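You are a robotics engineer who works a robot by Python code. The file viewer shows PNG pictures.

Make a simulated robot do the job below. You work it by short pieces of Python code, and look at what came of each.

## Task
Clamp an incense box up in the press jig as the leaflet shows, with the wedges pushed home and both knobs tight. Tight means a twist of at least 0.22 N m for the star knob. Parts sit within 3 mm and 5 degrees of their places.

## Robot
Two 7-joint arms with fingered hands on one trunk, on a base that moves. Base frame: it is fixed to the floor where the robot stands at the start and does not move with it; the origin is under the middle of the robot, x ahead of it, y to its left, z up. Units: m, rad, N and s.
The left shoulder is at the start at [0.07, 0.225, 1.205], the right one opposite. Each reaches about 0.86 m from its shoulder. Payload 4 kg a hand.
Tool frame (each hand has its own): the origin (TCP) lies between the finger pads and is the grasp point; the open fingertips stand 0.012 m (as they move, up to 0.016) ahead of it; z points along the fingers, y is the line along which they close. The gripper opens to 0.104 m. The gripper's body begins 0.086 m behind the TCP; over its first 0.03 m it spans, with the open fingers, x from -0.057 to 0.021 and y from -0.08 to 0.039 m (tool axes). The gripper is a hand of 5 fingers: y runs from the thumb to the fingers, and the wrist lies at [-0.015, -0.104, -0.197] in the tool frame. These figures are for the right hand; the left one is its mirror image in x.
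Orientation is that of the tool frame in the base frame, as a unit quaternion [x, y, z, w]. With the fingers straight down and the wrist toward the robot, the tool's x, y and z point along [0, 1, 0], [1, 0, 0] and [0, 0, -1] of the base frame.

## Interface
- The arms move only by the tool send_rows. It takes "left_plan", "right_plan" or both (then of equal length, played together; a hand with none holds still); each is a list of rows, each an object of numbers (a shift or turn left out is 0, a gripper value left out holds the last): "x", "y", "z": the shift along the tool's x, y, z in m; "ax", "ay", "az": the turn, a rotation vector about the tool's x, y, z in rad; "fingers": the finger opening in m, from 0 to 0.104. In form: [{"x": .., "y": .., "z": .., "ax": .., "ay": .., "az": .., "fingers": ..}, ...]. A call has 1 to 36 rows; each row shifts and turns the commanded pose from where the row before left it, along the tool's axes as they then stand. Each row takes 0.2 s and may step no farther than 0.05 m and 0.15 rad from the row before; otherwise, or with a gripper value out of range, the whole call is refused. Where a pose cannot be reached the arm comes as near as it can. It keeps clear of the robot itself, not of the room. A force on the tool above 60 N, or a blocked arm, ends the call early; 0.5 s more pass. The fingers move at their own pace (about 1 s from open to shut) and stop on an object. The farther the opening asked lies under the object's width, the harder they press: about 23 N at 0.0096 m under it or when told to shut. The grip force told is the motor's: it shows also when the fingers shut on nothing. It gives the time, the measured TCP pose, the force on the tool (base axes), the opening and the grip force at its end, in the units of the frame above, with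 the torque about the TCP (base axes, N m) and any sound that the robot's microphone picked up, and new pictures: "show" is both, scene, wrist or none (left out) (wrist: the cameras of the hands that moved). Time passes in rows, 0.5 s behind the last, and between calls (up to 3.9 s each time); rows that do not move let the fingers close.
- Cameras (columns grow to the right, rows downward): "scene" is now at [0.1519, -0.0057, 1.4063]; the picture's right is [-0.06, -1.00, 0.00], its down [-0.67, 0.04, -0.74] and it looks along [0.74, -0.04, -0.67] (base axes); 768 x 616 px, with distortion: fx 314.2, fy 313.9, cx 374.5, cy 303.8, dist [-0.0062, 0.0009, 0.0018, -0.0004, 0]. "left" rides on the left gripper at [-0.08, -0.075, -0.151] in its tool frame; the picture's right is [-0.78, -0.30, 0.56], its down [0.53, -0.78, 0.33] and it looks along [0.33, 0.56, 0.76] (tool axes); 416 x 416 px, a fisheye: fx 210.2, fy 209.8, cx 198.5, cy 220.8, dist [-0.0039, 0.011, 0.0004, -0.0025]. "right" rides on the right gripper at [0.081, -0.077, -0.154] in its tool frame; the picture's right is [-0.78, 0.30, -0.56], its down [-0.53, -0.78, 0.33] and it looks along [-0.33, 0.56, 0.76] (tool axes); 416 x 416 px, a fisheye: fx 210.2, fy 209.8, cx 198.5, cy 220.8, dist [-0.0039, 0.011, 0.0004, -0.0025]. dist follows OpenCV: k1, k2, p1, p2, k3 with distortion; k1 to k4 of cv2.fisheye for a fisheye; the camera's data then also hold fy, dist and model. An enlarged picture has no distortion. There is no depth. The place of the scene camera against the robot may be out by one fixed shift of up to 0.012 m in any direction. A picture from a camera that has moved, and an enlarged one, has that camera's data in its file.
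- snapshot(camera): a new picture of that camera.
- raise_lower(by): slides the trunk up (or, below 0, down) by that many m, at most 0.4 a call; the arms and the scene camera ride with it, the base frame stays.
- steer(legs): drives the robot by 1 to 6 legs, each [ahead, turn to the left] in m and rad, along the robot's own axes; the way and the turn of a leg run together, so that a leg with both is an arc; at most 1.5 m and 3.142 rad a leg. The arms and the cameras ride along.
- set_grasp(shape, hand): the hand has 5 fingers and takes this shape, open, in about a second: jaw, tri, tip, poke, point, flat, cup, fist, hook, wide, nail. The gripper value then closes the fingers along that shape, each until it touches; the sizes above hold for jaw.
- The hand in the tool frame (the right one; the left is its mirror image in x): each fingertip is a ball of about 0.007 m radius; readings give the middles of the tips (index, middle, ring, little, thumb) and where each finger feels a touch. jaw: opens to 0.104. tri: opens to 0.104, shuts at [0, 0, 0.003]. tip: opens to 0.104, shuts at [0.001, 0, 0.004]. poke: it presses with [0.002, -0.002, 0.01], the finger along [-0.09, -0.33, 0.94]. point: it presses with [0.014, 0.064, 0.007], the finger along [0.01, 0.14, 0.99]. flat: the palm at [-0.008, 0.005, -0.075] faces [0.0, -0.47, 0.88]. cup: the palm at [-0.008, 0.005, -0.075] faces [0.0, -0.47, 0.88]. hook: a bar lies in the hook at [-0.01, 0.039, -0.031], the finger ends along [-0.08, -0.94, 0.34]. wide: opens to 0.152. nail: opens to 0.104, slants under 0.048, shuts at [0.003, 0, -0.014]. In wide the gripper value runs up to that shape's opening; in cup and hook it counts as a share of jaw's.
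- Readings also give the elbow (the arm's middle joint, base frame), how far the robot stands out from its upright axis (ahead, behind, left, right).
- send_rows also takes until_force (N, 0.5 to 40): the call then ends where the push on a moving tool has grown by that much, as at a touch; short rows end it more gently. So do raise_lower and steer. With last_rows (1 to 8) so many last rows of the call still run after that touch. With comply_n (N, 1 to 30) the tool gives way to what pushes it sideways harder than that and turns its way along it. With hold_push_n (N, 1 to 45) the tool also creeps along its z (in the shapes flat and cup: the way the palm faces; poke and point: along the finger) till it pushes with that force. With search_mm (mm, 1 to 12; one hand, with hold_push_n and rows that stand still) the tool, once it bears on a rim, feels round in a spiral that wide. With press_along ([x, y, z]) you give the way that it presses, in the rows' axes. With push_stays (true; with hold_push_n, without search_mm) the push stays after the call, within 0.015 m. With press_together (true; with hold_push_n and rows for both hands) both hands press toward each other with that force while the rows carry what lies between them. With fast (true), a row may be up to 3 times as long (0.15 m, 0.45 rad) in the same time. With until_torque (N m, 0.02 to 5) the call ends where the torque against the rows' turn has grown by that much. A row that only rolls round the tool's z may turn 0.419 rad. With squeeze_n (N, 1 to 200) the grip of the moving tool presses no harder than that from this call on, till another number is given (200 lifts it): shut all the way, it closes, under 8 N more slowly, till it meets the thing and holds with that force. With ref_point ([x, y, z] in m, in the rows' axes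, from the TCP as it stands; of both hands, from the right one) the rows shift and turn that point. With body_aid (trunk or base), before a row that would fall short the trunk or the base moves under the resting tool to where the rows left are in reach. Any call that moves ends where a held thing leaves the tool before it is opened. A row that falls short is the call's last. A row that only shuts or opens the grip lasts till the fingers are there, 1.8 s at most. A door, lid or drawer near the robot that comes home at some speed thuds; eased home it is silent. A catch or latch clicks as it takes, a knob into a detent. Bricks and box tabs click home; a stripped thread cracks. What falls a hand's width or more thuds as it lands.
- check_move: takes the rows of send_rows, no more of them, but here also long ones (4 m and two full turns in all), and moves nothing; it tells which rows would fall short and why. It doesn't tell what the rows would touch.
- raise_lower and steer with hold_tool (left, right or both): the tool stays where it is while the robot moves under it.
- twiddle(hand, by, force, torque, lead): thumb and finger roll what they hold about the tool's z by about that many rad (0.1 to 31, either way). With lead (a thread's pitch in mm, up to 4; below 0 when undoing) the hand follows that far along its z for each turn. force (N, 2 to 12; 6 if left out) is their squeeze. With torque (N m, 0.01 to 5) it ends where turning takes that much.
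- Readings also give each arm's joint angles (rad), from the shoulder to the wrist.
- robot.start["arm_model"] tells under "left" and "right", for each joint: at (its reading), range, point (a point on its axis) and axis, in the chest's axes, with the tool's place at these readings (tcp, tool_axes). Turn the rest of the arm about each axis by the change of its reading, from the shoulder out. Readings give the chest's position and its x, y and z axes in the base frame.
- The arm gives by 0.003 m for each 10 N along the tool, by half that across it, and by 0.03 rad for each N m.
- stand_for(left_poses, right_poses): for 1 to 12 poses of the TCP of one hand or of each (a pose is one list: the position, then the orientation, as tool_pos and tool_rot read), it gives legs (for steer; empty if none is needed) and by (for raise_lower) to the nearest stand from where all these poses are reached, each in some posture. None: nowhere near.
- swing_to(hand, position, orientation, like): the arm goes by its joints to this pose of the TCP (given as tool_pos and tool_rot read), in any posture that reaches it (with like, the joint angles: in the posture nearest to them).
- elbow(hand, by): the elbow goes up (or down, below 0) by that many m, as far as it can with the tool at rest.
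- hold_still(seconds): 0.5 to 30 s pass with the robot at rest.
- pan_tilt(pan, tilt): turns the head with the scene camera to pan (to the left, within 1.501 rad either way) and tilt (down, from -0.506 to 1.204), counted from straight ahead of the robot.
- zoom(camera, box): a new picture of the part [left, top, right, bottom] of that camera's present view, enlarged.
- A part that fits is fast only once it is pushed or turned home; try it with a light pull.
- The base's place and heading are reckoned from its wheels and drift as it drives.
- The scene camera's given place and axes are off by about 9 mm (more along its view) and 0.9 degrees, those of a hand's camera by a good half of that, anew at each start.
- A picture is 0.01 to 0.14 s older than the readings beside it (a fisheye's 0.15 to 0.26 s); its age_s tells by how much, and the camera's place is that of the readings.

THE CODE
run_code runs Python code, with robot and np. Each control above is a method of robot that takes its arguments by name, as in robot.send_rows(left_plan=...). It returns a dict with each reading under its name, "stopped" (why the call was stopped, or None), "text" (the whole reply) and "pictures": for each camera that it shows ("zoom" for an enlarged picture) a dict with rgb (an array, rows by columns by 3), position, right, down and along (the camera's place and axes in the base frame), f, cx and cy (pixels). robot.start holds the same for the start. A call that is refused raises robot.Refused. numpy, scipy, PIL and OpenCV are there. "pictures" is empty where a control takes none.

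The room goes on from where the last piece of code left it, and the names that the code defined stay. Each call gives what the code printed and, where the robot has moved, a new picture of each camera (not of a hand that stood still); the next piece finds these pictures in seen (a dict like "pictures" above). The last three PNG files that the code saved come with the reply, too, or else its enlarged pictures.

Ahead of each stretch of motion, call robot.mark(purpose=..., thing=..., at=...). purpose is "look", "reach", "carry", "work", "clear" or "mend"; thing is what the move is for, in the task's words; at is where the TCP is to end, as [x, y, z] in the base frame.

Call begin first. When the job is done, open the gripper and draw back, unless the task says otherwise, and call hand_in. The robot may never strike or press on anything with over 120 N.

Request:
begin()

```text
The code runs in /workdir/runs/start0.
time: 0.0
left_tool_pos: [0.4783, 0.2837, 1.0958]
left_tool_rot: [0.707, 0.707, -0.001, 0.0]
left_contact_force: [-1.3, -0.5, -0.4]
left_wrist_torque: [0.0, -0.02, -0.04]
left_opening: 0.1038
left_gripper_force: 0.1
left_shape: jaw
left_fingertips: [[-0.006, 0.058, 0.0022], [0.0111, 0.0599, 0.0043], [0.0278, 0.0592, -0.0002], [0.0425, 0.0569, -0.019], [-0.0001, -0.0587, 0.002]]
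left_joint angles: [0.82, 0.855, -0.265, 2.206, 0.958, -1.941, 0.681]
left_elbow: [0.2459, 0.4712, 1.0689]
right_tool_pos: [0.5558, -0.188, 1.1457]
right_tool_rot: [0.707, 0.707, 0.0, 0.001]
right_contact_force: [-0.4, 1.2, 0.1]
right_wrist_torque: [0.0, 0.0, -0.01]
right_opening: 0.1036
right_gripper_force: 0.1
right_shape: jaw
right_fingertips: [[0.0058, 0.0578, 0.0034], [-0.0107, 0.0595, 0.004], [-0.0285, 0.0594, 0.0001], [-0.0434, 0.0573, -0.0186], [0.0007, -0.06, 0.0014]]
right_joint angles: [1.447, 0.745, -0.958, 1.897, -2.077, 1.761, -2.213]
right_elbow: [0.3212, -0.4339, 1.1829]
trunk travel left (down, up): [-0.7, 0.24]
robot x, y, heading: [-0.0036, -0.0034, -0.0]
stands out: [0.632, 0.27, 0.551, 0.515]
chest position: [-0.0007, 0.0013, 1.205]
chest axes: [[1.0, 0.0, -0.0002], [0.0, 1.0, 0.0], [0.0002, 0.0, 1.0]]
head pan, tilt: [-0.058, 0.737]
at 0 s; pictures: scene, right, left
```

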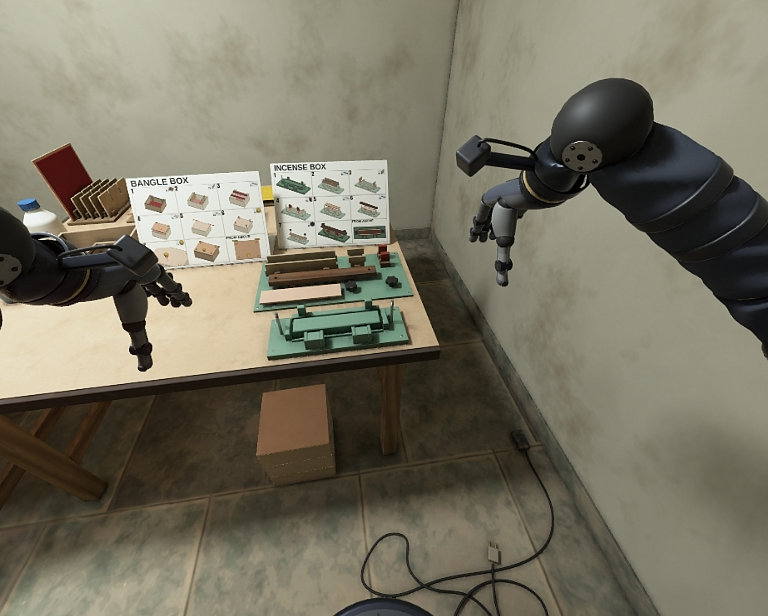

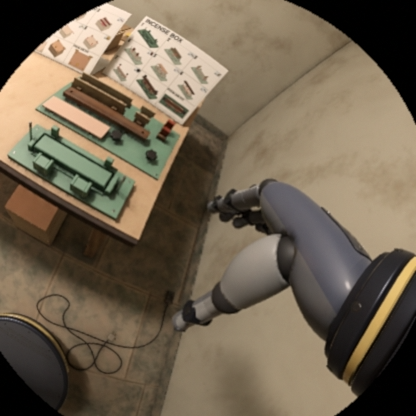

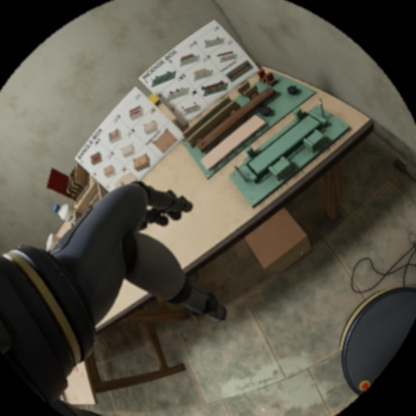

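```python
from PIL import Image
import os, json
print(robot.start.keys())
def save(p,name):
    Image.fromarray(p['rgb']).save(name)
r=robot.zoom(camera='scene',box=[265,150,395,255]); p=r['pictures']['zoom']; print(p.keys(), p['rgb'].shape); save(p,'z1.png')
r=robot.zoom(camera='scene',box=[250,235,420,320]); save(r['pictures']['zoom'],'z2.png')
r=robot.zoom(camera='scene',box=[255,285,420,375]); save(r['pictures']['zoom'],'z3.png')
print(r['text'])
```

```text
dict_keys(['stopped', 'text', 'time', 'left_tool_pos', 'left_tool_rot', 'left_contact_force', 'left_wrist_torque', 'left_opening', 'left_gripper_force', 'left_shape', 'left_fingertips', 'left_joint angles', 'left_elbow', 'right_tool_pos', 'right_tool_rot', 'right_contact_force', 'right_wrist_torque', 'right_opening', 'right_gripper_force', 'right_shape', 'right_fingertips', 'right_joint angles', 'right_elbow', 'trunk travel left (down, up)', 'robot x, y, heading', 'stands out', 'chest position', 'chest axes', 'head pan, tilt', 'pictures', 'arm_model'])
dict_keys(['position', 'right', 'down', 'along', 'f', 'cx', 'cy', 'age_s', 'rgb']) (614, 768, 3)
4.65 times; it has an f, cx and cy of its own
at 0 s; pictures: z1.png, z2.png, z3.png
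```

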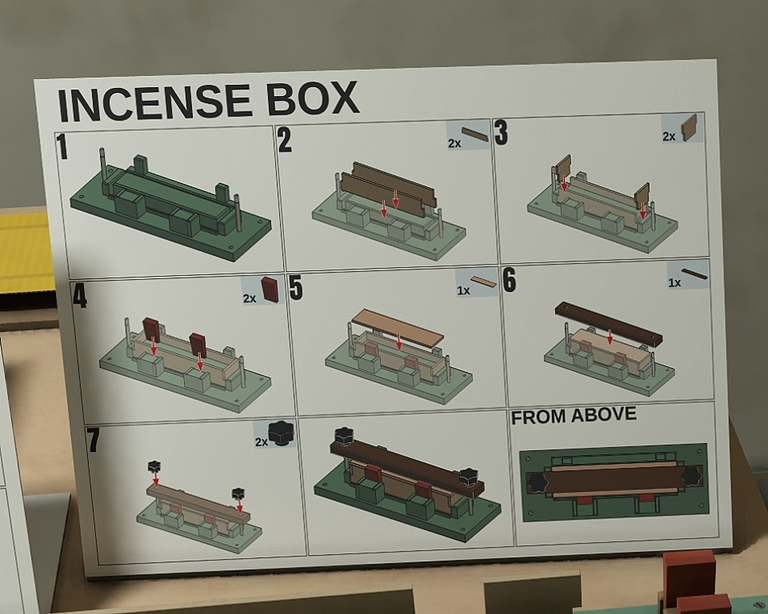

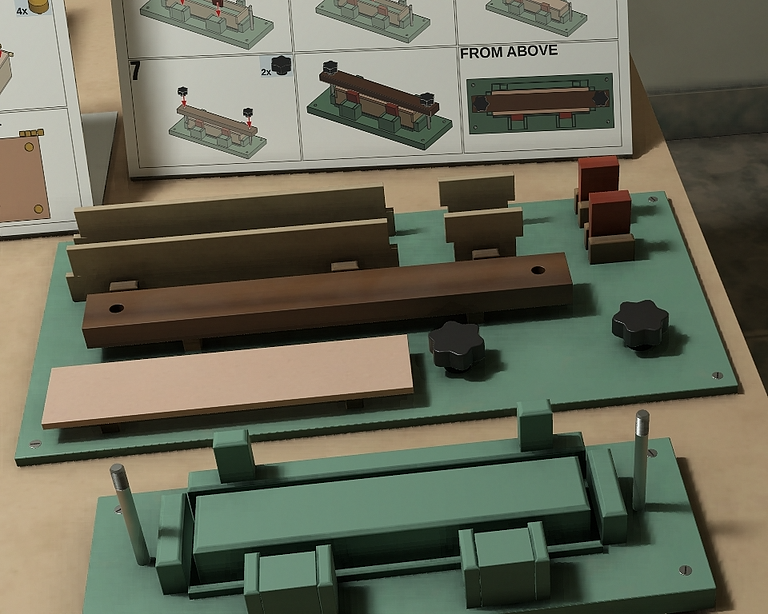

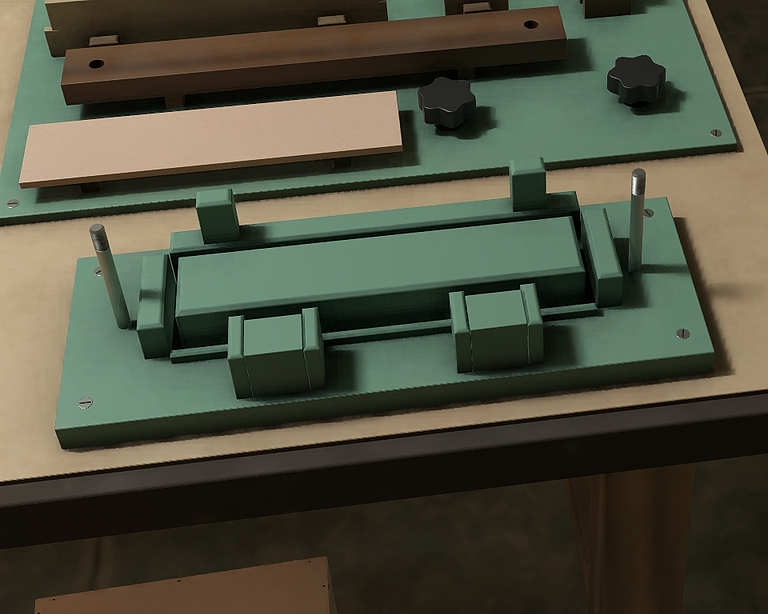

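```python
def Z(box,name,cam='scene'):
    r=robot.zoom(camera=cam,box=box); p=r['pictures']['zoom']; save(p,name); return p
def Zs(box,name,cam='scene'):
    p=robot.zoom(camera=cam,box=box)['pictures']['zoom']; save(p,name); return p
Z([272,168,335,218],'z1.png')
Z([328,165,391,215],'z2.png')
Z([310,205,391,250],'z3.png')
```

```text
at 0 s; pictures: z1.png, z2.png, z3.png
```

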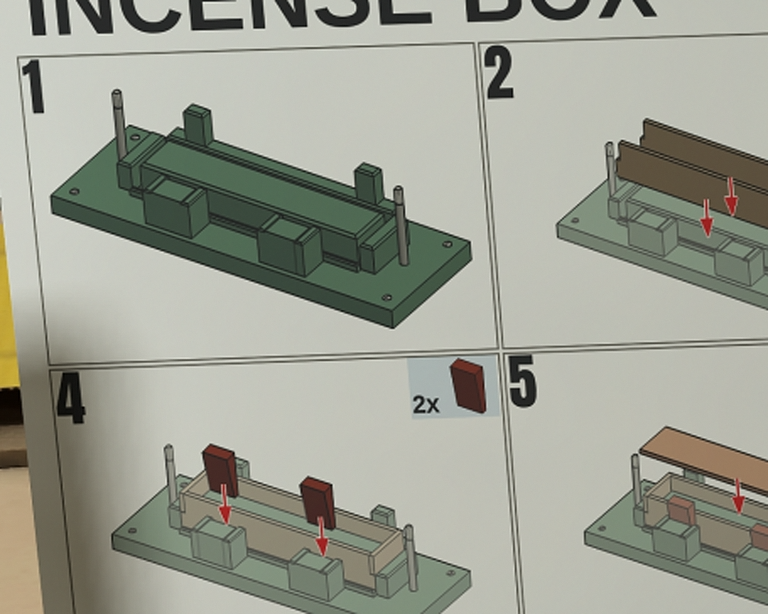

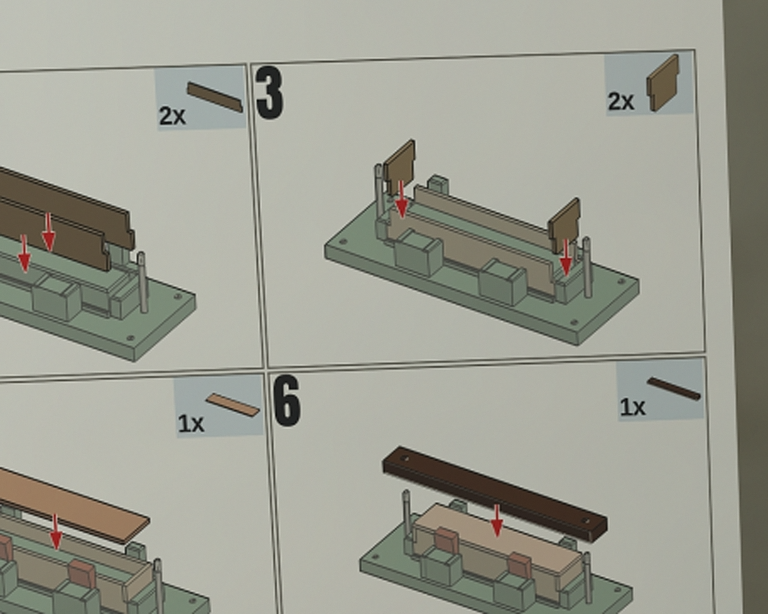

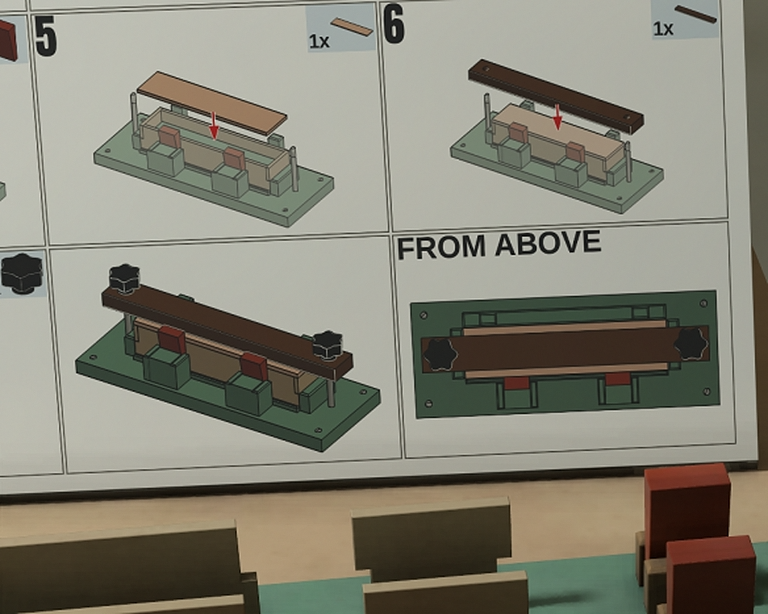

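```python
for c in ['scene','left','right']:
    print(c,{k:v for k,v in robot.start['pictures'][c].items() if k!='rgb'})
P={}
P['R0']=Z([0,60,200,230],'z1.png','right')
P['L0']=Z([170,50,360,220],'z2.png','left')
P['S0']=Z([245,235,425,370],'z3.png')
for k in P: print(k,{a:v for a,v in P[k].items() if a!='rgb'},P[k]['rgb'].shape)
print(json.dumps(robot.start['arm_model'],default=str))
```

```text
scene {'position': array([ 0.1519, -0.0057,  1.4063]), 'right': array([-0.057 , -0.9984,  0.    ]), 'down': array([-0.6709,  0.0383, -0.7406]), 'along': array([ 0.7394, -0.0423, -0.672 ]), 'f': 314.2, 'cx': 374.5, 'cy': 303.8, 'fy': 313.9, 'dist': array([-0.0062,  0.0009,  0.0018, -0.0004,  0.    ]), 'model': 'radial', 'age_s': 0.087}
left {'position': array([0.4017, 0.203 , 1.247 ]), 'right': array([-0.2963, -0.7759, -0.5569]), 'down': array([-0.7764,  0.5353, -0.3327]), 'along': array([ 0.5562,  0.3338, -0.7611]), 'f': 210.2, 'cx': 198.5, 'cy': 220.8, 'fy': 209.8, 'dist': array([-0.0039,  0.011 ,  0.0004, -0.0025]), 'model': 'fisheye', 'age_s': 0.2}
right {'position': array([ 0.4794, -0.1049,  1.2997]), 'right': array([ 0.2948, -0.7759,  0.5578]), 'down': array([-0.7772, -0.5344, -0.3325]), 'along': array([ 0.5561, -0.3355, -0.7604]), 'f': 210.2, 'cx': 198.5, 'cy': 220.8, 'fy': 209.8, 'dist': array([-0.0039,  0.011 ,  0.0004, -0.0025]), 'model': 'fisheye', 'age_s': 0.228}
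R0 {'position': array([ 0.4794, -0.1049,  1.2997]), 'right': array([ 0.2948, -0.7759,  0.5578]), 'down': array([-0.7772, -0.5344, -0.3325]), 'along': array([ 0.5561, -0.3355, -0.7604]), 'f': 188.4, 'cx': 403.8, 'cy': 403.8, 'age_s': 0.228} (416, 416, 3)
L0 {'position': array([0.4017, 0.203 , 1.247 ]), 'right': array([-0.2963, -0.7759, -0.5569]), 'down': array([-0.7764,  0.5353, -0.3327]), 'along': array([ 0.5562,  0.3338, -0.7611]), 'f': 265.6, 'cx': 47.0, 'cy': 403.7, 'age_s': 0.2} (416, 416, 3)
S0 {'position': array([ 0.1519, -0.0057,  1.4063]), 'right': array([-0.057 , -0.9984,  0.    ]), 'down': array([-0.6709,  0.0383, -0.7406]), 'along': array([ 0.7394, -0.0423, -0.672 ]), 'f': 1338.6, 'cx': 552.3, 'cy': 313.3, 'age_s': 0.087} (614, 768, 3)
{"left": {"at": [0.82065, 0.85469, -0.26581, 2.20627, 0.95784, -1.94098, 0.6805], "range": [[-1.15192, 2.96706], [-0.40143, 2.56563], [-2.56563, 2.56563], [0.03491, 2.51327], [-2.86234, 2.86234], [-2.00713, 2.00713], [-3.00197, 3.00197]], "point": [[0.0698, 0.155, 0.0001], [0.0698, 0.225, 0.0001], [0.1173, 0.2996, -0.0442], [0.2443, 0.4705, -0.1361], [0.2974, 0.4224, -0.0646], [0.3735, 0.2987, 0.0882], [0.4066, 0.2987, 0.0443]], "axis": [[0.0, -1.0, 0.0], [0.6816, 0.0, 0.7317], [-0.4803, -0.7544, 0.4474], [0.3536, -0.6333, -0.6884], [-0.3609, 0.5866, -0.725], [-0.5024, -0.7773, -0.3788], [-0.6019, -0.0001, 0.7986]], "slides": [false, false, false, false, false, false, false], "tcp": [0.4779, 0.2837, -0.109], "tool_axes": [[0.0, 1.0, 0.0001], [1.0, 0.0, 0.0001], [0.0001, 0.0001, -1.0]]}, "right": {"at": [1.44653, 0.7456, -0.95801, 1.89682, -2.07694, 1.76086, -2.21273], "range": [[-1.15192, 2.96706], [-0.40143, 2.56563], [-2.56563, 2.56563], [0.03491, 2.51327], [-2.86234, 2.86234], [-2.00713, 2.00713], [-3.00197, 3.00197]], "point":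 [[0.0698, -0.155, 0.0001], [0.0698, -0.225, 0.0001], [0.142, -0.2922, -0.0089], [0.3228, -0.4369, -0.0199], [0.3759, -0.3679, 0.0317], [0.4509, -0.2021, 0.1381], [0.484, -0.2021, 0.0941]], "axis": [[0.0, -1.0, 0.0], [-0.1238, 0.0, -0.9923], [0.729, -0.6784, -0.091], [-0.286, -0.4226, 0.86], [0.3557, 0.7866, 0.5048], [-0.6396, 0.5987, -0.4821], [0.602, 0.0001, -0.7985]], "slides": [false, false, false, false, false, false, false], "tcp": [0.5553, -0.1871, -0.0592], "tool_axes": [[-0.0001, 1.0, 0.0001], [1.0, 0.0001, 0.0002], [0.0002, 0.0001, -1.0]]}}
at 0 s; pictures: z1.png, z2.png, z3.png
```

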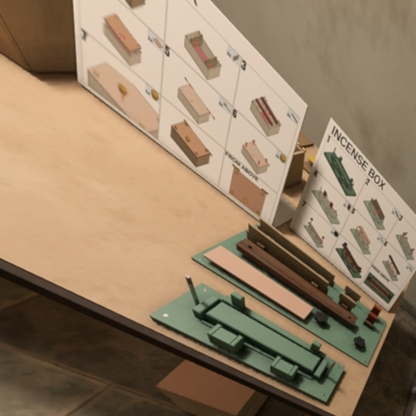

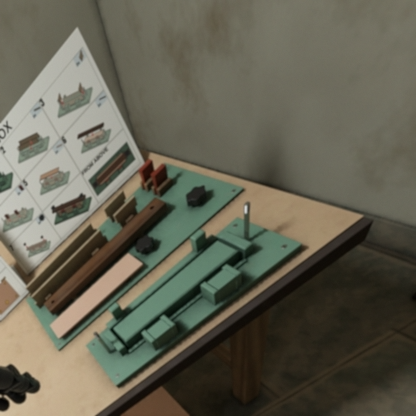

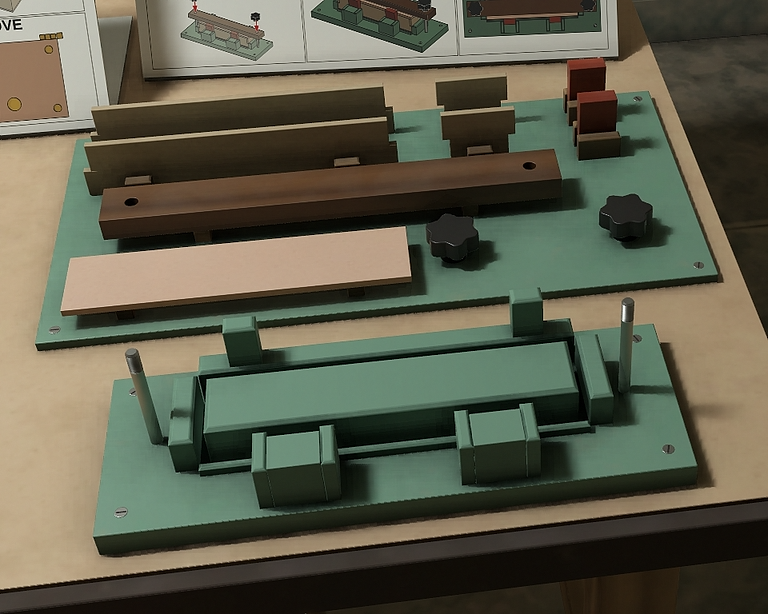

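```python
import cv2
from scipy.spatial.transform import Rotation as Rot
np.set_printoptions(precision=4,suppress=True,linewidth=150)
def ray(p,u,v):
    fy=p.get('fy',p['f'])
    if 'dist' in p and p.get('model')=='fisheye':
        K=np.array([[p['f'],0,p['cx']],[0,fy,p['cy']],[0,0,1.]])
        x,y=cv2.fisheye.undistortPoints(np.array([[[u,v]]],float),K,np.array(p['dist'],float))[0,0]
    elif 'dist' in p:
        K=np.array([[p['f'],0,p['cx']],[0,fy,p['cy']],[0,0,1.]])
        x,y=cv2.undistortPoints(np.array([[[u,v]]],float),K,np.array(p['dist'],float))[0,0]
    else:
        x,y=(u-p['cx'])/p['f'],(v-p['cy'])/fy
    d=x*np.array(p['right'])+y*np.array(p['down'])+np.array(p['along'])
    return np.array(p['position'],float),d/np.linalg.norm(d)
def proj(p,X):
    X=np.atleast_2d(X)-np.array(p['position'])
    c=np.stack([X@np.array(p['right']),X@np.array(p['down']),X@np.array(p['along'])],1)
    fy=p.get('fy',p['f'])
    K=np.array([[p['f'],0,p['cx']],[0,fy,p['cy']],[0,0,1.]])
    if 'dist' in p and p.get('model')=='fisheye':
        return cv2.fisheye.projectPoints(c.reshape(-1,1,3),np.zeros(3),np.zeros(3),K,np.array(p['dist'],float))[0].reshape(-1,2)
    if 'dist' in p:
        return cv2.projectPoints(c.reshape(-1,1,3),np.zeros(3),np.zeros(3),K,np.array(p['dist'],float))[0].reshape(-1,2)
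    return np.stack([p['cx']+p['f']*c[:,0]/c[:,2],p['cy']+fy*c[:,1]/c[:,2]],1)
def tri(obs):
    A=np.zeros((3,3));b=np.zeros(3);rs=[ray(p,u,v) for p,u,v in obs]
    for o,d in rs:
        M=np.eye(3)-np.outer(d,d);A+=M;b+=M@o
    X=np.linalg.solve(A,b)
    return X,np.array([np.linalg.norm(np.cross(X-o,d)) for o,d in rs])
def onz(p,u,v,z):
    o,d=ray(p,u,v);return o+d*(z-o[2])/d[2]
S,R,L=P['S0'],P['R0'],P['L0']
print('rodL',tri([(S,132,352),(R,188,278)]))
print('rodR',tri([(S,628,301),(L,247,204)]))
print('knob1',tri([(S,452,228),(R,321,316),(L,148,242)]))
print('knob2',tri([(S,626,208),(R,360,342),(L,196,193)]))
print('jig FL',tri([(S,94,537),(R,150,316),(L,118,381)]))
print('jig FR',tri([(S,697,466),(R,326,404),(L,302,245)]))
print('tray FL',tri([(S,36,345),(R,192,257),(L,58,349)]))
print('tray FR',tri([(S,718,276),(L,243,187)]))
```

```text
rodL (array([0.7383, 0.215 , 0.869 ]), array([0.012, 0.012]))
rodR (array([ 0.8177, -0.095 ,  0.8171]), array([0.0056, 0.0056]))
knob1 (array([0.9339, 0.0344, 0.7976]), array([0.0143, 0.0122, 0.0021]))
knob2 (array([ 0.9714, -0.0994,  0.7797]), array([0.013 , 0.0081, 0.0071]))
jig FL (array([0.6716, 0.2437, 0.79  ]), array([0.0169, 0.0096, 0.01  ]))
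jig FR (array([ 0.7182, -0.1209,  0.761 ]), array([0.0108, 0.008 , 0.0082]))
tray FL (array([0.8561, 0.3249, 0.7753]), array([0.018 , 0.0108, 0.0074]))
tray FR (array([ 0.9523, -0.1832,  0.724 ]), array([0.009, 0.009]))
at 0 s; pictures: none, as the robot has not moved
```

```python
S1=robot.start['pictures']['scene']
for n,uv in dict(wall1=(432,240),wall2=(500,385),wall3=(560,500),wall4=(618,612),boxFL=(272,485),boxFR=(335,476),leg=(390,455),legL=(95,500),cable=(400,535),cable2=(365,580),plug=(494,552),base=(380,598)).items():
    print(n,onz(S1,*uv,0))
for n,uv in dict(tFR=(439,346),tFL=(0,399),tBR=(385,205),leafBL=(279,249),leafBR=(388,243),leaf2BR=(268,261)).items():
    print(n,onz(S1,*uv,0.75))
import pickle
IM={}
def state(r):
    return {k:r[k] for k in r if k not in('pictures','text','arm_model')}
def keep(name,cam,box):
    r=robot.zoom(camera=cam,box=[int(b) for b in box]); p=dict(r['pictures']['zoom']); p['cam']=cam; p['st']=ST
    IM[name]=p; return p
ST=state(robot.start)
keep('s0a','scene',[250,240,378,343]); keep('s0b','scene',[300,235,428,338]); keep('s0c','scene',[255,275,383,378]); keep('s0d','scene',[300,275,428,378]); keep('s0e','scene',[265,150,393,253])
keep('s0hr','scene',[440,190,568,293]); keep('s0hl','scene',[90,270,218,373])
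save(IM['s0c'],'z1.png');save(IM['s0hr'],'z2.png');save(IM['s0hl'],'z3.png')
print(robot.zoom(camera='scene',box=[0,0,128,103]).keys())
```

```text
wall1 [ 2.4876 -0.6346  0.    ]
wall2 [ 1.0366 -0.7086  0.    ]
wall3 [ 0.5066 -0.7609  0.    ]
wall4 [ 0.1872 -0.7916 -0.    ]
boxFL [0.6268 0.3851 0.    ]
boxFR [0.6464 0.1301 0.    ]
leg [ 0.7178 -0.1058  0.    ]
legL [0.6117 1.0751 0.    ]
cable [ 0.4304 -0.1159  0.    ]
cable2 [0.3125 0.0169 0.    ]
plug [ 0.3613 -0.4448  0.    ]
base [ 0.2649 -0.0307  0.    ]
tFR [ 0.6943 -0.2117  0.75  ]
tFL [0.5951 0.8479 0.75  ]
tBR [ 1.573  -0.1372  0.75  ]
leafBL [1.2096 0.3026 0.75  ]
leafBR [ 1.2289 -0.1208  0.75  ]
leaf2BR [1.1299 0.3291 0.75  ]
dict_keys(['stopped', 'text', '5.78 times; it has an f, cx and cy of its own', 'pictures'])
at 0 s; pictures: z1.png, z2.png, z3.png
```

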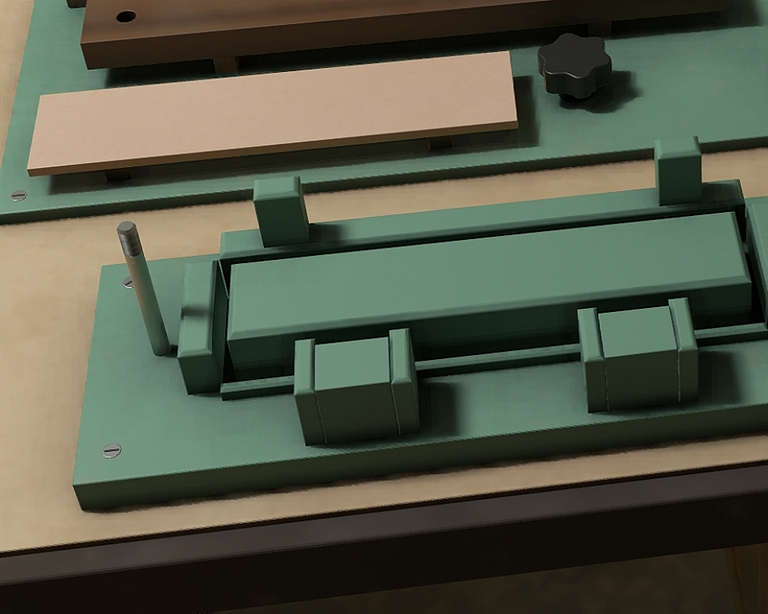

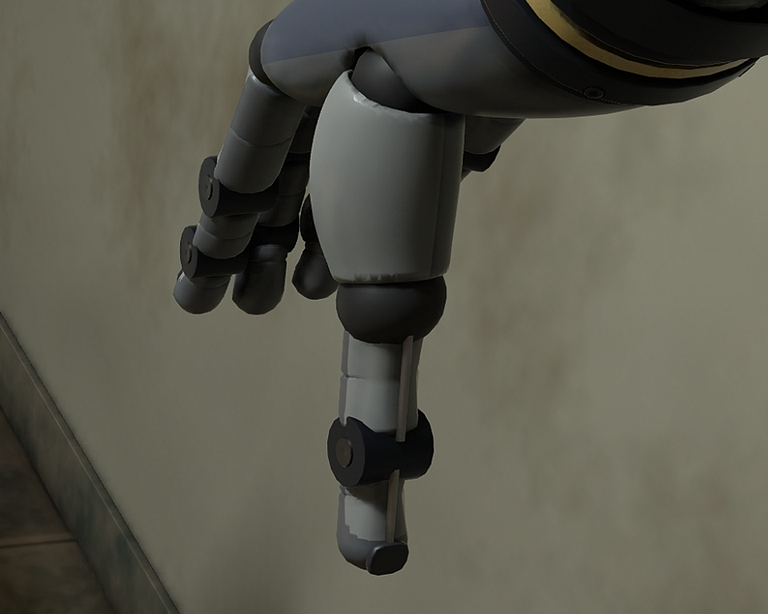

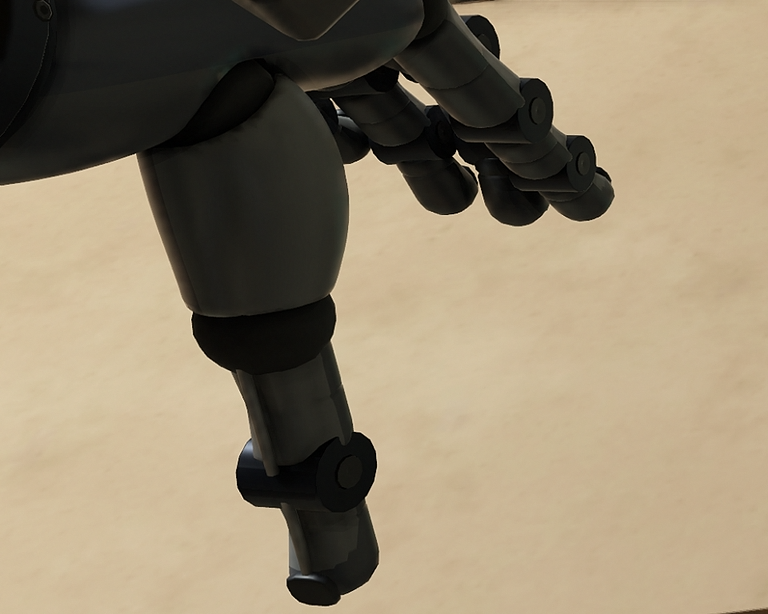

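```python
from PIL import ImageDraw
def toolT(st,h):
    return np.array(st[h+'_tool_pos'],float),Rot.from_quat(st[h+'_tool_rot']).as_matrix()
def tips(st,h):
    p,R=toolT(st,h); return p+np.array(st[h+'_fingertips'])@R.T
def overlay(p,pts,name,rad=None,scale=1,lines=None):
    im=Image.fromarray(p['rgb']); 
    if scale!=1: im=im.resize((int(im.width*scale),int(im.height*scale)),Image.BICUBIC)
    d=ImageDraw.Draw(im)
    if pts is not None and len(pts):
      for X,uv in zip(pts,proj(p,pts)):
        u,v=(uv+0.5)*scale-0.5
        r=2 if rad is None else scale*p['f']*rad/((X-p['position'])@p['along'])
        d.ellipse([u-r,v-r,u+r,v+r],outline=(255,0,0))
    if lines is not None:
      for a,b in lines:
        q=(proj(p,np.linspace(a,b,8))+0.5)*scale-0.5
        d.line([tuple(x) for x in q],fill=(255,255,0),width=1)
    im.save(name)
overlay(IM['s0hr'],tips(ST,'right'),'z1.png',0.007)
overlay(IM['s0hl'],tips(ST,'left'),'z2.png',0.007)
print(proj(IM['s0hr'],tips(ST,'right')),proj(IM['s0hl'],tips(ST,'left')))
Z([320,480,580,616],'z3.png');
```

```text
[[144.5594 250.9229]
 [199.7919 248.0783]
 [264.6841 234.0614]
 [336.0222 175.2479]
 [301.1126 493.5556]] [[517.2604 144.6993]
 [456.2965 148.6413]
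 [380.8033 139.5717]
 [280.2657  90.1462]
 [262.464  500.376 ]]
at 0 s; pictures: z1.png, z2.png, z3.png
```

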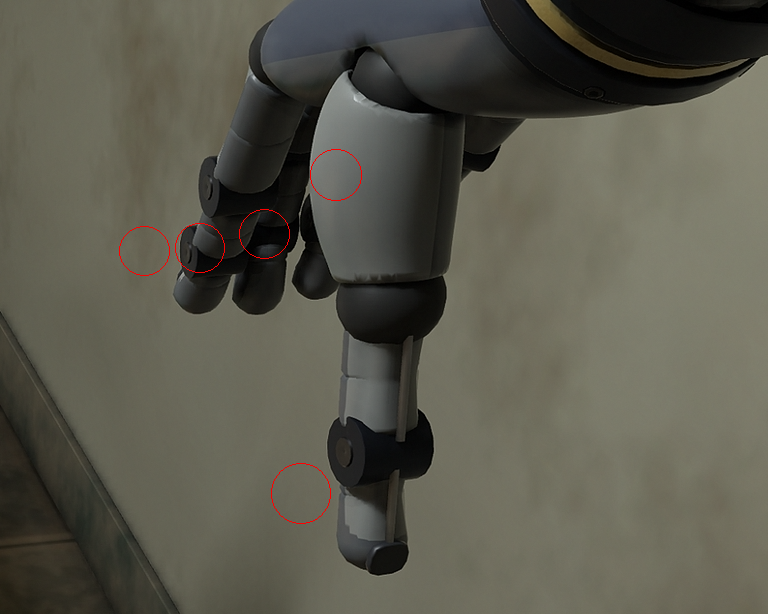

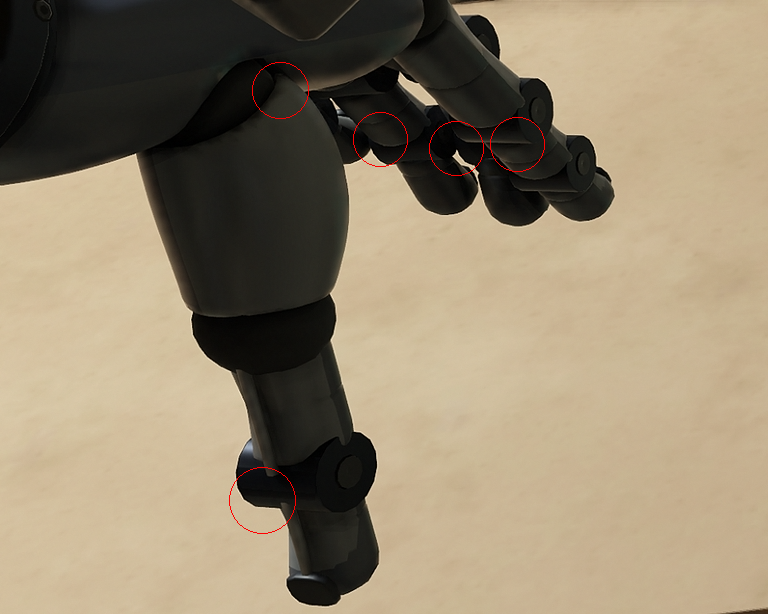

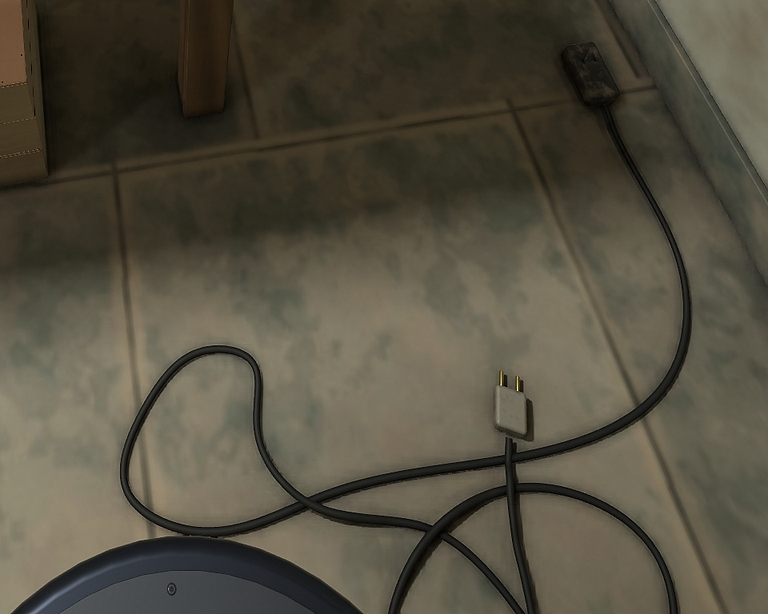

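```python
def keepat(name,cam,X,half=35,base=None):
    b=robot.snapshot(camera=cam)['pictures'][cam] if base is None else base
    u,v=proj(b,X)[0]
    H,W=b['rgb'].shape[:2]
    hw=half; hh=half*H/W
    u=np.clip(u,hw,W-hw); v=np.clip(v,hh,H-hh)
    return keep(name,cam,[round(u-hw),round(v-hh),round(u+hw),round(v+hh)])
def montage(ps,name,scale=1,cols=2,pts=None,rad=None):
    ims=[]
    for i,p in enumerate(ps):
        overlay(p,None if pts is None else pts[i],'/tmp/_t.png',rad,scale); ims.append(Image.open('/tmp/_t.png').copy())
    w=max(i.width for i in ims);h=max(i.height for i in ims);rows=-(-len(ims)//cols)
    M=Image.new('RGB',(w*cols,h*rows))
    for k,i in enumerate(ims): M.paste(i,((k%cols)*w,(k//cols)*h))
    M.save(name)
tr,tl=tips(ST,'right'),tips(ST,'left')
a=keepat('r0f','right',tr[1]); b=keepat('r0t','right',tr[4]); c=keepat('l0f','left',tl[1]); d=keepat('l0t','left',tl[4])
montage([a,b],'z1.png',2,2,[tr,tr],0.007); montage([c,d],'z2.png',2,2,[tl,tl],0.007)
for k in ['r0f','r0t','l0f','l0t']: print(k,{a:v for a,v in IM[k].items() if a not in('rgb','st')})
```

```text
r0f {'position': array([ 0.4794, -0.1049,  1.2997]), 'right': array([ 0.2948, -0.7759,  0.5578]), 'down': array([-0.7772, -0.5344, -0.3325]), 'along': array([ 0.5561, -0.3355, -0.7604]), 'f': 1203.4, 'cx': 73.2, 'cy': 224.5, 'age_s': 0.228, 'cam': 'right'}
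r0t {'position': array([ 0.4794, -0.1049,  1.2997]), 'right': array([ 0.2948, -0.7759,  0.5578]), 'down': array([-0.7772, -0.5344, -0.3325]), 'along': array([ 0.5561, -0.3355, -0.7604]), 'f': 903.7, 'cx': 325.8, 'cy': -305.4, 'age_s': 0.228, 'cam': 'right'}
l0f {'position': array([0.4017, 0.203 , 1.247 ]), 'right': array([-0.2963, -0.7759, -0.5569]), 'down': array([-0.7764,  0.5353, -0.3327]), 'along': array([ 0.5562,  0.3338, -0.7611]), 'f': 1201.2, 'cx': 348.4, 'cy': 236.7, 'age_s': 0.2, 'cam': 'left'}
l0t {'position': array([0.4017, 0.203 , 1.247 ]), 'right': array([-0.2963, -0.7759, -0.5569]), 'down': array([-0.7764,  0.5353, -0.3327]), 'along': array([ 0.5562,  0.3338, -0.7611]), 'f': 919.7, 'cx': 93.9, 'cy': -296.1, 'age_s': 0.2, 'cam': 'left'}
at 0 s; pictures: z1.png, _t.png, z2.png
```

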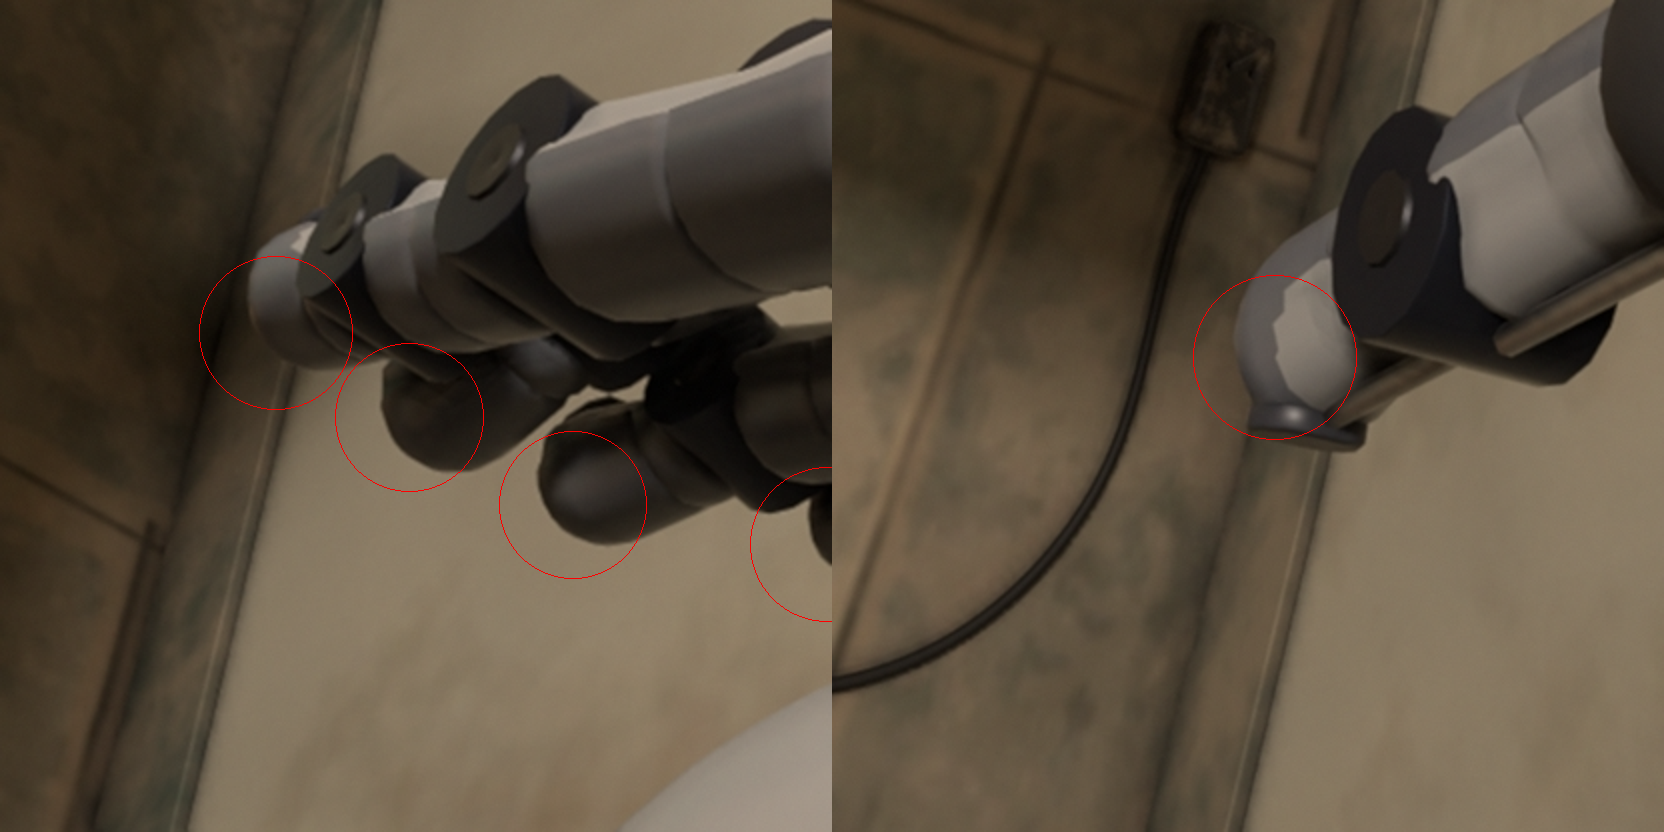

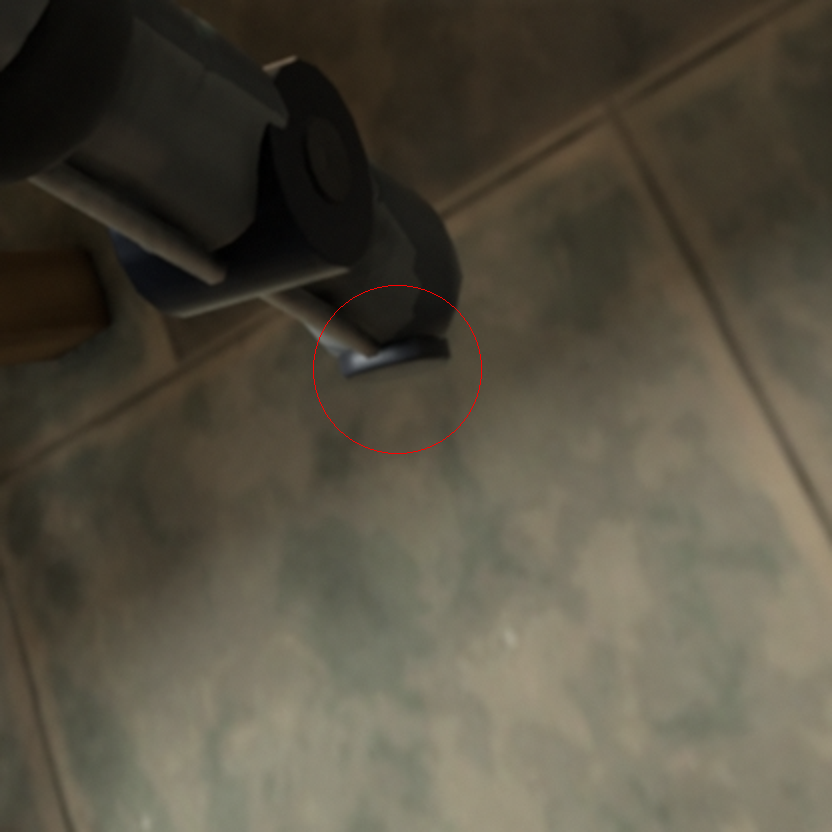

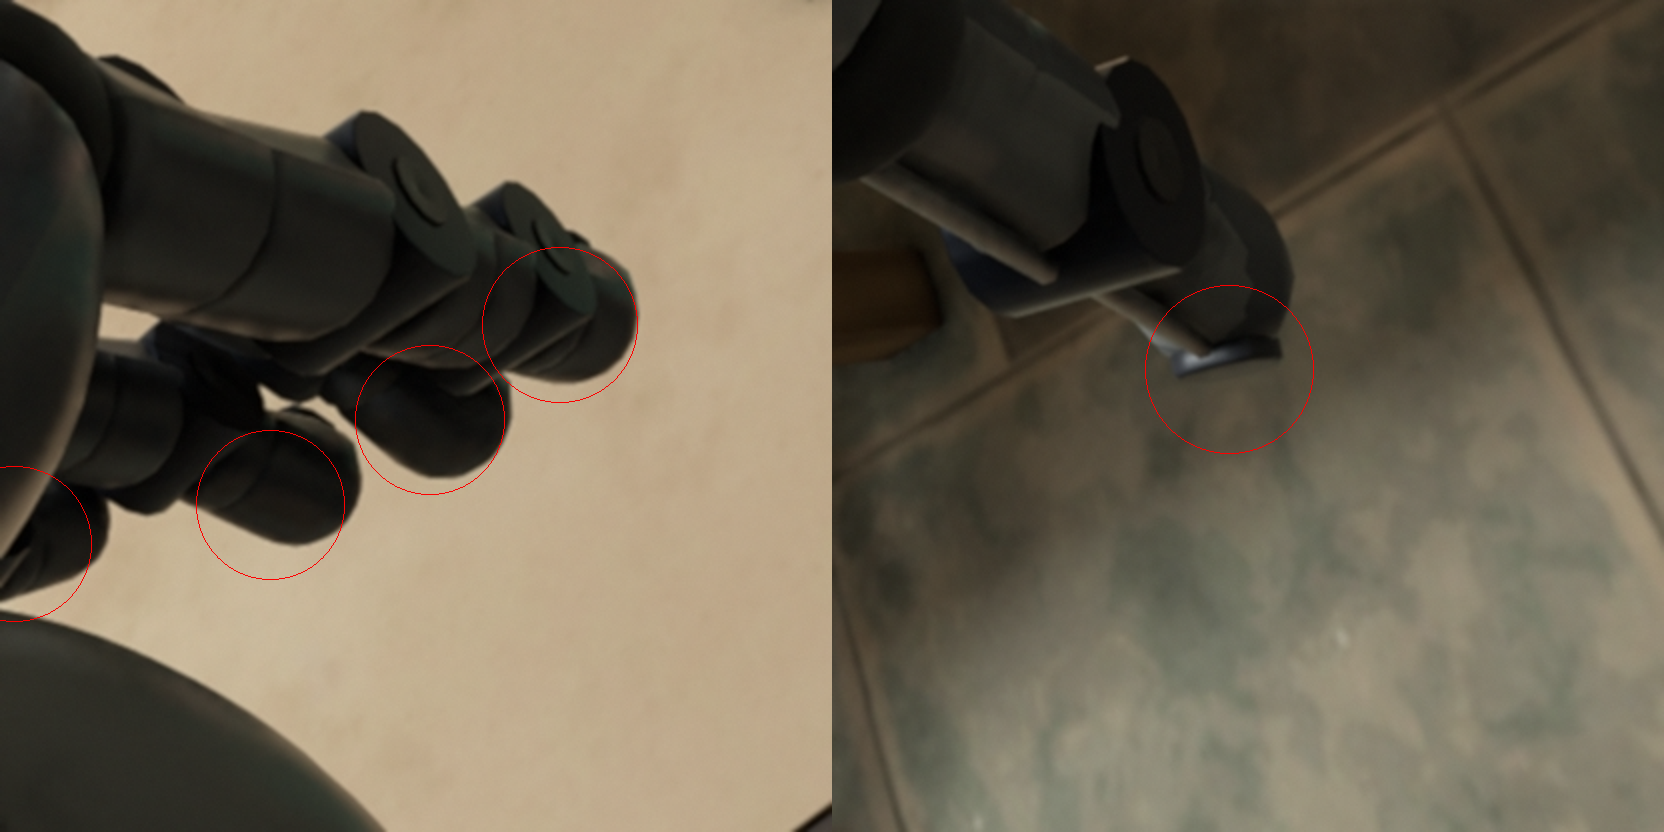

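```python
from scipy.optimize import least_squares
def overlay(p,pts,name=None,rad=None,scale=1,lines=None,labels=None,grid=None):
    im=Image.fromarray(p['rgb']); 
    if scale!=1: im=im.resize((int(im.width*scale),int(im.height*scale)),Image.BICUBIC)
    d=ImageDraw.Draw(im)
    if pts is not None and len(pts):
      for i,(X,uv) in enumerate(zip(pts,proj(p,pts))):
        dep=(X-p['position'])@p['along']
        if dep<0.01: continue
        u,v=(uv+0.5)*scale-0.5
        r=2 if rad is None else scale*p['f']*rad/dep
        d.ellipse([u-r,v-r,u+r,v+r],outline=(255,0,0))
        if labels: d.text((u+4,v+2),labels[i],fill=(255,255,0))
    if lines is not None:
      for a,b in lines:
        q=(proj(p,np.linspace(a,b,8))+0.5)*scale-0.5
        if np.abs(q).max()<2e4: d.line([tuple(x) for x in q],fill=(255,255,0),width=1)
    if name: im.save(name)
    return im
def mont(ims,name,cols=2):
    w=max(i.width for i in ims);h=max(i.height for i in ims);rows=-(-len(ims)//cols)
    M=Image.new('RGB',(w*cols,h*rows))
    for k,i in enumerate(ims): M.paste(i,((k%cols)*w,(k//cols)*h))
    M.save(name)
CAL={'scene':np.zeros(6),'left':np.zeros(6),'right':np.zeros(6)}
def cor(p,c=None):
    c=CAL[p['cam']] if c is None else c
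    A=np.stack([p['right'],p['down'],p['along']],1)
    U,_,Vt=np.linalg.svd(A);A=U@Vt
    B=A@Rot.from_rotvec(c[3:6]).as_matrix()
    q=dict(p);q['position']=np.array(p['position'])+A@c[:3];q['right'],q['down'],q['along']=B.T
    return q
for k,c in (('S0','scene'),('R0','right'),('L0','left')): IM[k]=dict(P[k],cam=c,st=ST)
known=[('r0f',tr[0],160,149),('r0f',tr[1],226,200),('r0f',tr[2],304,236),('r0t',tr[4],241,167),
('l0f',tl[0],283,155),('l0f',tl[1],220,203),('l0f',tl[2],145,237),('l0t',tl[4],191,140),
('s0hr',tr[0],198,289),('s0hr',tr[1],258,288),('s0hr',tr[2],318,274),('s0hr',tr[4],366,541),
('s0hl',tl[0],585,194),('s0hl',tl[1],517,198),('s0hl',tl[2],448,187),('s0hl',tl[4],345,562)]
obs={'rodL':[('S0',132,352),('R0',188,278)],'rodR':[('S0',628,301),('L0',247,204)],'k1':[('S0',452,228),('R0',321,315),('L0',148,242)],
'k2':[('S0',626,208),('R0',360,341),('L0',196,193)],'sFL':[('S0',122,512),('R0',166,316),('L0',119,369)],'sFR':[('S0',669,449),('R0',322,396),('L0',284,246)],
'tFL':[('S0',54,330),('R0',203,257),('L0',59,342)],'tFR':[('S0',698,265),('L0',235,188)]}
names=list(obs);X0=np.array([tri([(IM[a],u,v) for a,u,v in obs[n]])[0] for n in names])
def res(x):
    C=dict(scene=x[:6],left=x[6:12],right=x[12:18]);X=x[18:].reshape(-1,3);r=[]
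    for c,s in (('scene',(0.01,0.012)),('left',(0.004,0.007)),('right',(0.004,0.007))): r+=list(C[c][:3]/s[0])+list(C[c][3:]/s[1])
    for a,Xk,u,v in known:
        p=cor(IM[a],C[IM[a]['cam']]);dep=(Xk-p['position'])@p['along']; r+=list((proj(p,Xk)[0]-[u,v])/(p['f']*0.001/dep))
    for n,Xk in zip(names,X):
        for a,u,v in obs[n]:
            p=cor(IM[a],C[IM[a]['cam']]); r+=list((proj(p,Xk)[0]-[u,v])/1.5)
    i=names.index
    r+=[(X[i('rodL'),2]-X[i('rodR'),2])/5e-4,(X[i('k1'),2]-X[i('k2'),2])/5e-4,(X[i('sFL'),2]-X[i('sFR'),2])/5e-4,(X[i('tFL'),2]-X[i('tFR'),2])/5e-4]
    return np.array(r)
s=least_squares(res,np.r_[np.zeros(18),X0.ravel()],loss='soft_l1')
print(s.x[:18].reshape(3,6),s.cost);print(dict(zip(names,s.x[18:].reshape(-1,3))))
CAL=dict(scene=s.x[:6],left=s.x[6:12],right=s.x[12:18])
```

```text
[[-0.0166 -0.0094 -0.001   0.0046  0.0003  0.0043]
 [-0.0004  0.0008 -0.0114 -0.0064  0.0025  0.0016]
 [-0.0039  0.0023  0.0015 -0.0017  0.0017 -0.001 ]] 18.80228672174168
{'rodL': array([0.7476, 0.2266, 0.8664]), 'rodR': array([ 0.7747, -0.0716,  0.8663]), 'k1': array([0.9294, 0.0392, 0.807 ]), 'k2': array([ 0.9455, -0.0897,  0.807 ]), 'sFL': array([0.687 , 0.2371, 0.7933]), 'sFR': array([ 0.7167, -0.0937,  0.7933]), 'tFL': array([0.8656, 0.318 , 0.7822]), 'tFR': array([ 0.9062, -0.1403,  0.7823])}
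at 0 s; pictures: none, as the robot has not moved
```

```python
Sc=cor(IM['S0'])
O=np.array([0.761,0.0775,0]);th=np.radians(5.15)
def toJ(X): return Rot.from_euler('z',-th).apply(X-O)
def toB(X): return Rot.from_euler('z',th).apply(X)+O
for n,(u,v,z) in dict(s1L=(88,142,.83),s1R=(388,118,.83),s2L=(93,107,.83),s2R=(384,87,.83),e1L=(441,113,.83),e1R=(514,107,.83),e2L=(435,82,.83),e2R=(507,76,.83),w1=(597,96,.835),w2=(586,63,.835),
   barL=(131,202,.815),barR=(529,166,.815),plFL=(62,312,.80),plFR=(411,277,.80),plBL=(69,258,.80),plBR=(406,227,.80),edge=(384,545,.775),leaf=(380,68,.775)).items():
    print(n,toJ(onz(Sc,u,v,z)))
S1c=cor(dict(S1,cam='scene'))
for n,uv in dict(boxFL=(272,485),boxFR=(335,476),leg=(390,455),wall3=(560,500)).items(): print(n,onz(S1c,*uv,0))
for n,uv in dict(boxFLt=(256,456),boxFRt=(332,444)).items(): print(n,[onz(S1c,*uv,z) for z in (0.15,0.2,0.25)])
```

```text
s1L [0.2833 0.2125 0.83  ]
s1R [ 0.2808 -0.0155  0.83  ]
s2L [0.3322 0.2137 0.83  ]
s2R [ 0.326  -0.0149  0.83  ]
e1L [ 0.2815 -0.0569  0.83  ]
e1R [ 0.2811 -0.1145  0.83  ]
e2L [ 0.3271 -0.0561  0.83  ]
e2R [ 0.3271 -0.1147  0.83  ]
w1 [ 0.2789 -0.1803  0.835 ]
w2 [ 0.3287 -0.18    0.835 ]
barL [0.2218 0.1787 0.815 ]
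barR [ 0.2215 -0.118   0.815 ]
plFL [0.1221 0.2202 0.8   ]
plFR [ 0.1225 -0.0198  0.8   ]
plBL [0.1813 0.2222 0.8   ]
plBR [ 0.1801 -0.0202  0.8   ]
edge [-0.0931  0.0137  0.775 ]
leaf [ 0.4458 -0.0134  0.775 ]
boxFL [0.645  0.4068 0.    ]
boxFR [0.6637 0.1497 0.    ]
leg [ 0.7347 -0.0881  0.    ]
wall3 [ 0.5192 -0.7457  0.    ]
boxFLt [array([0.702 , 0.4462, 0.15  ]), array([0.6805, 0.429 , 0.2   ]), array([0.659 , 0.4117, 0.25  ])]
boxFRt [array([0.7309, 0.1509, 0.15  ]), array([0.7082, 0.1454, 0.2   ]), array([0.6856, 0.1398, 0.25  ])]
at 0 s; pictures: none, as the robot has not moved
```

```python
R0=np.array([[0,1,0],[1,0,0],[0,0,-1.]]).T
def ori(yaw=0.0): return Rot.from_euler('z',th+yaw).as_matrix()@R0
def pose(u,v,z,yaw=0): return list(toB(np.array([u,v,z])))+list(Rot.from_matrix(ori(yaw)).as_quat())
lp=[pose(.329,.099,.825),pose(.329,.099,.89),pose(.281,-.086,.825),pose(0,0,.83),pose(0,.118,.83,-np.pi/2),pose(0,.15,.87)]
rp=[pose(.329,-.086,.825),pose(.329,-.18,.825),pose(.329,-.18,.89),pose(0,-.118,.83,np.pi/2),pose(-.04,.055,.83),pose(0,-.15,.87)]
print(robot.stand_for(left_poses=lp,right_poses=rp)['text'])
# own kinematics
AM=robot.start['arm_model']
def fk(h,q):
    m=AM[h];R=np.eye(3);t=np.zeros(3);pts=[]
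    for i in range(7):
        pt=np.array(m['point'][i]);ax=np.array(m['axis'][i]);ax/=np.linalg.norm(ax)
        pts.append(R@pt+t)
        Ri=Rot.from_rotvec(ax*(q[i]-m['at'][i])).as_matrix();ti=pt-Ri@pt
        t=R@ti+t;R=R@Ri
    return R@np.array(m['tcp'])+t,R@np.array(m['tool_axes']).T,np.array(pts)
for e in (0.035,2.5):
    q=np.array(AM['left']['at']);q[3]=e;_,_,pts=fk('left',q);print(np.linalg.norm(pts[5]-pts[1]))
```

```text
legs: [[0.0, -0.166], [0.4562, 0.0], [0.0, 0.428]]
by: 0.0
0.6405877976462425
0.2405027031261124
at 0 s; pictures: scene
```

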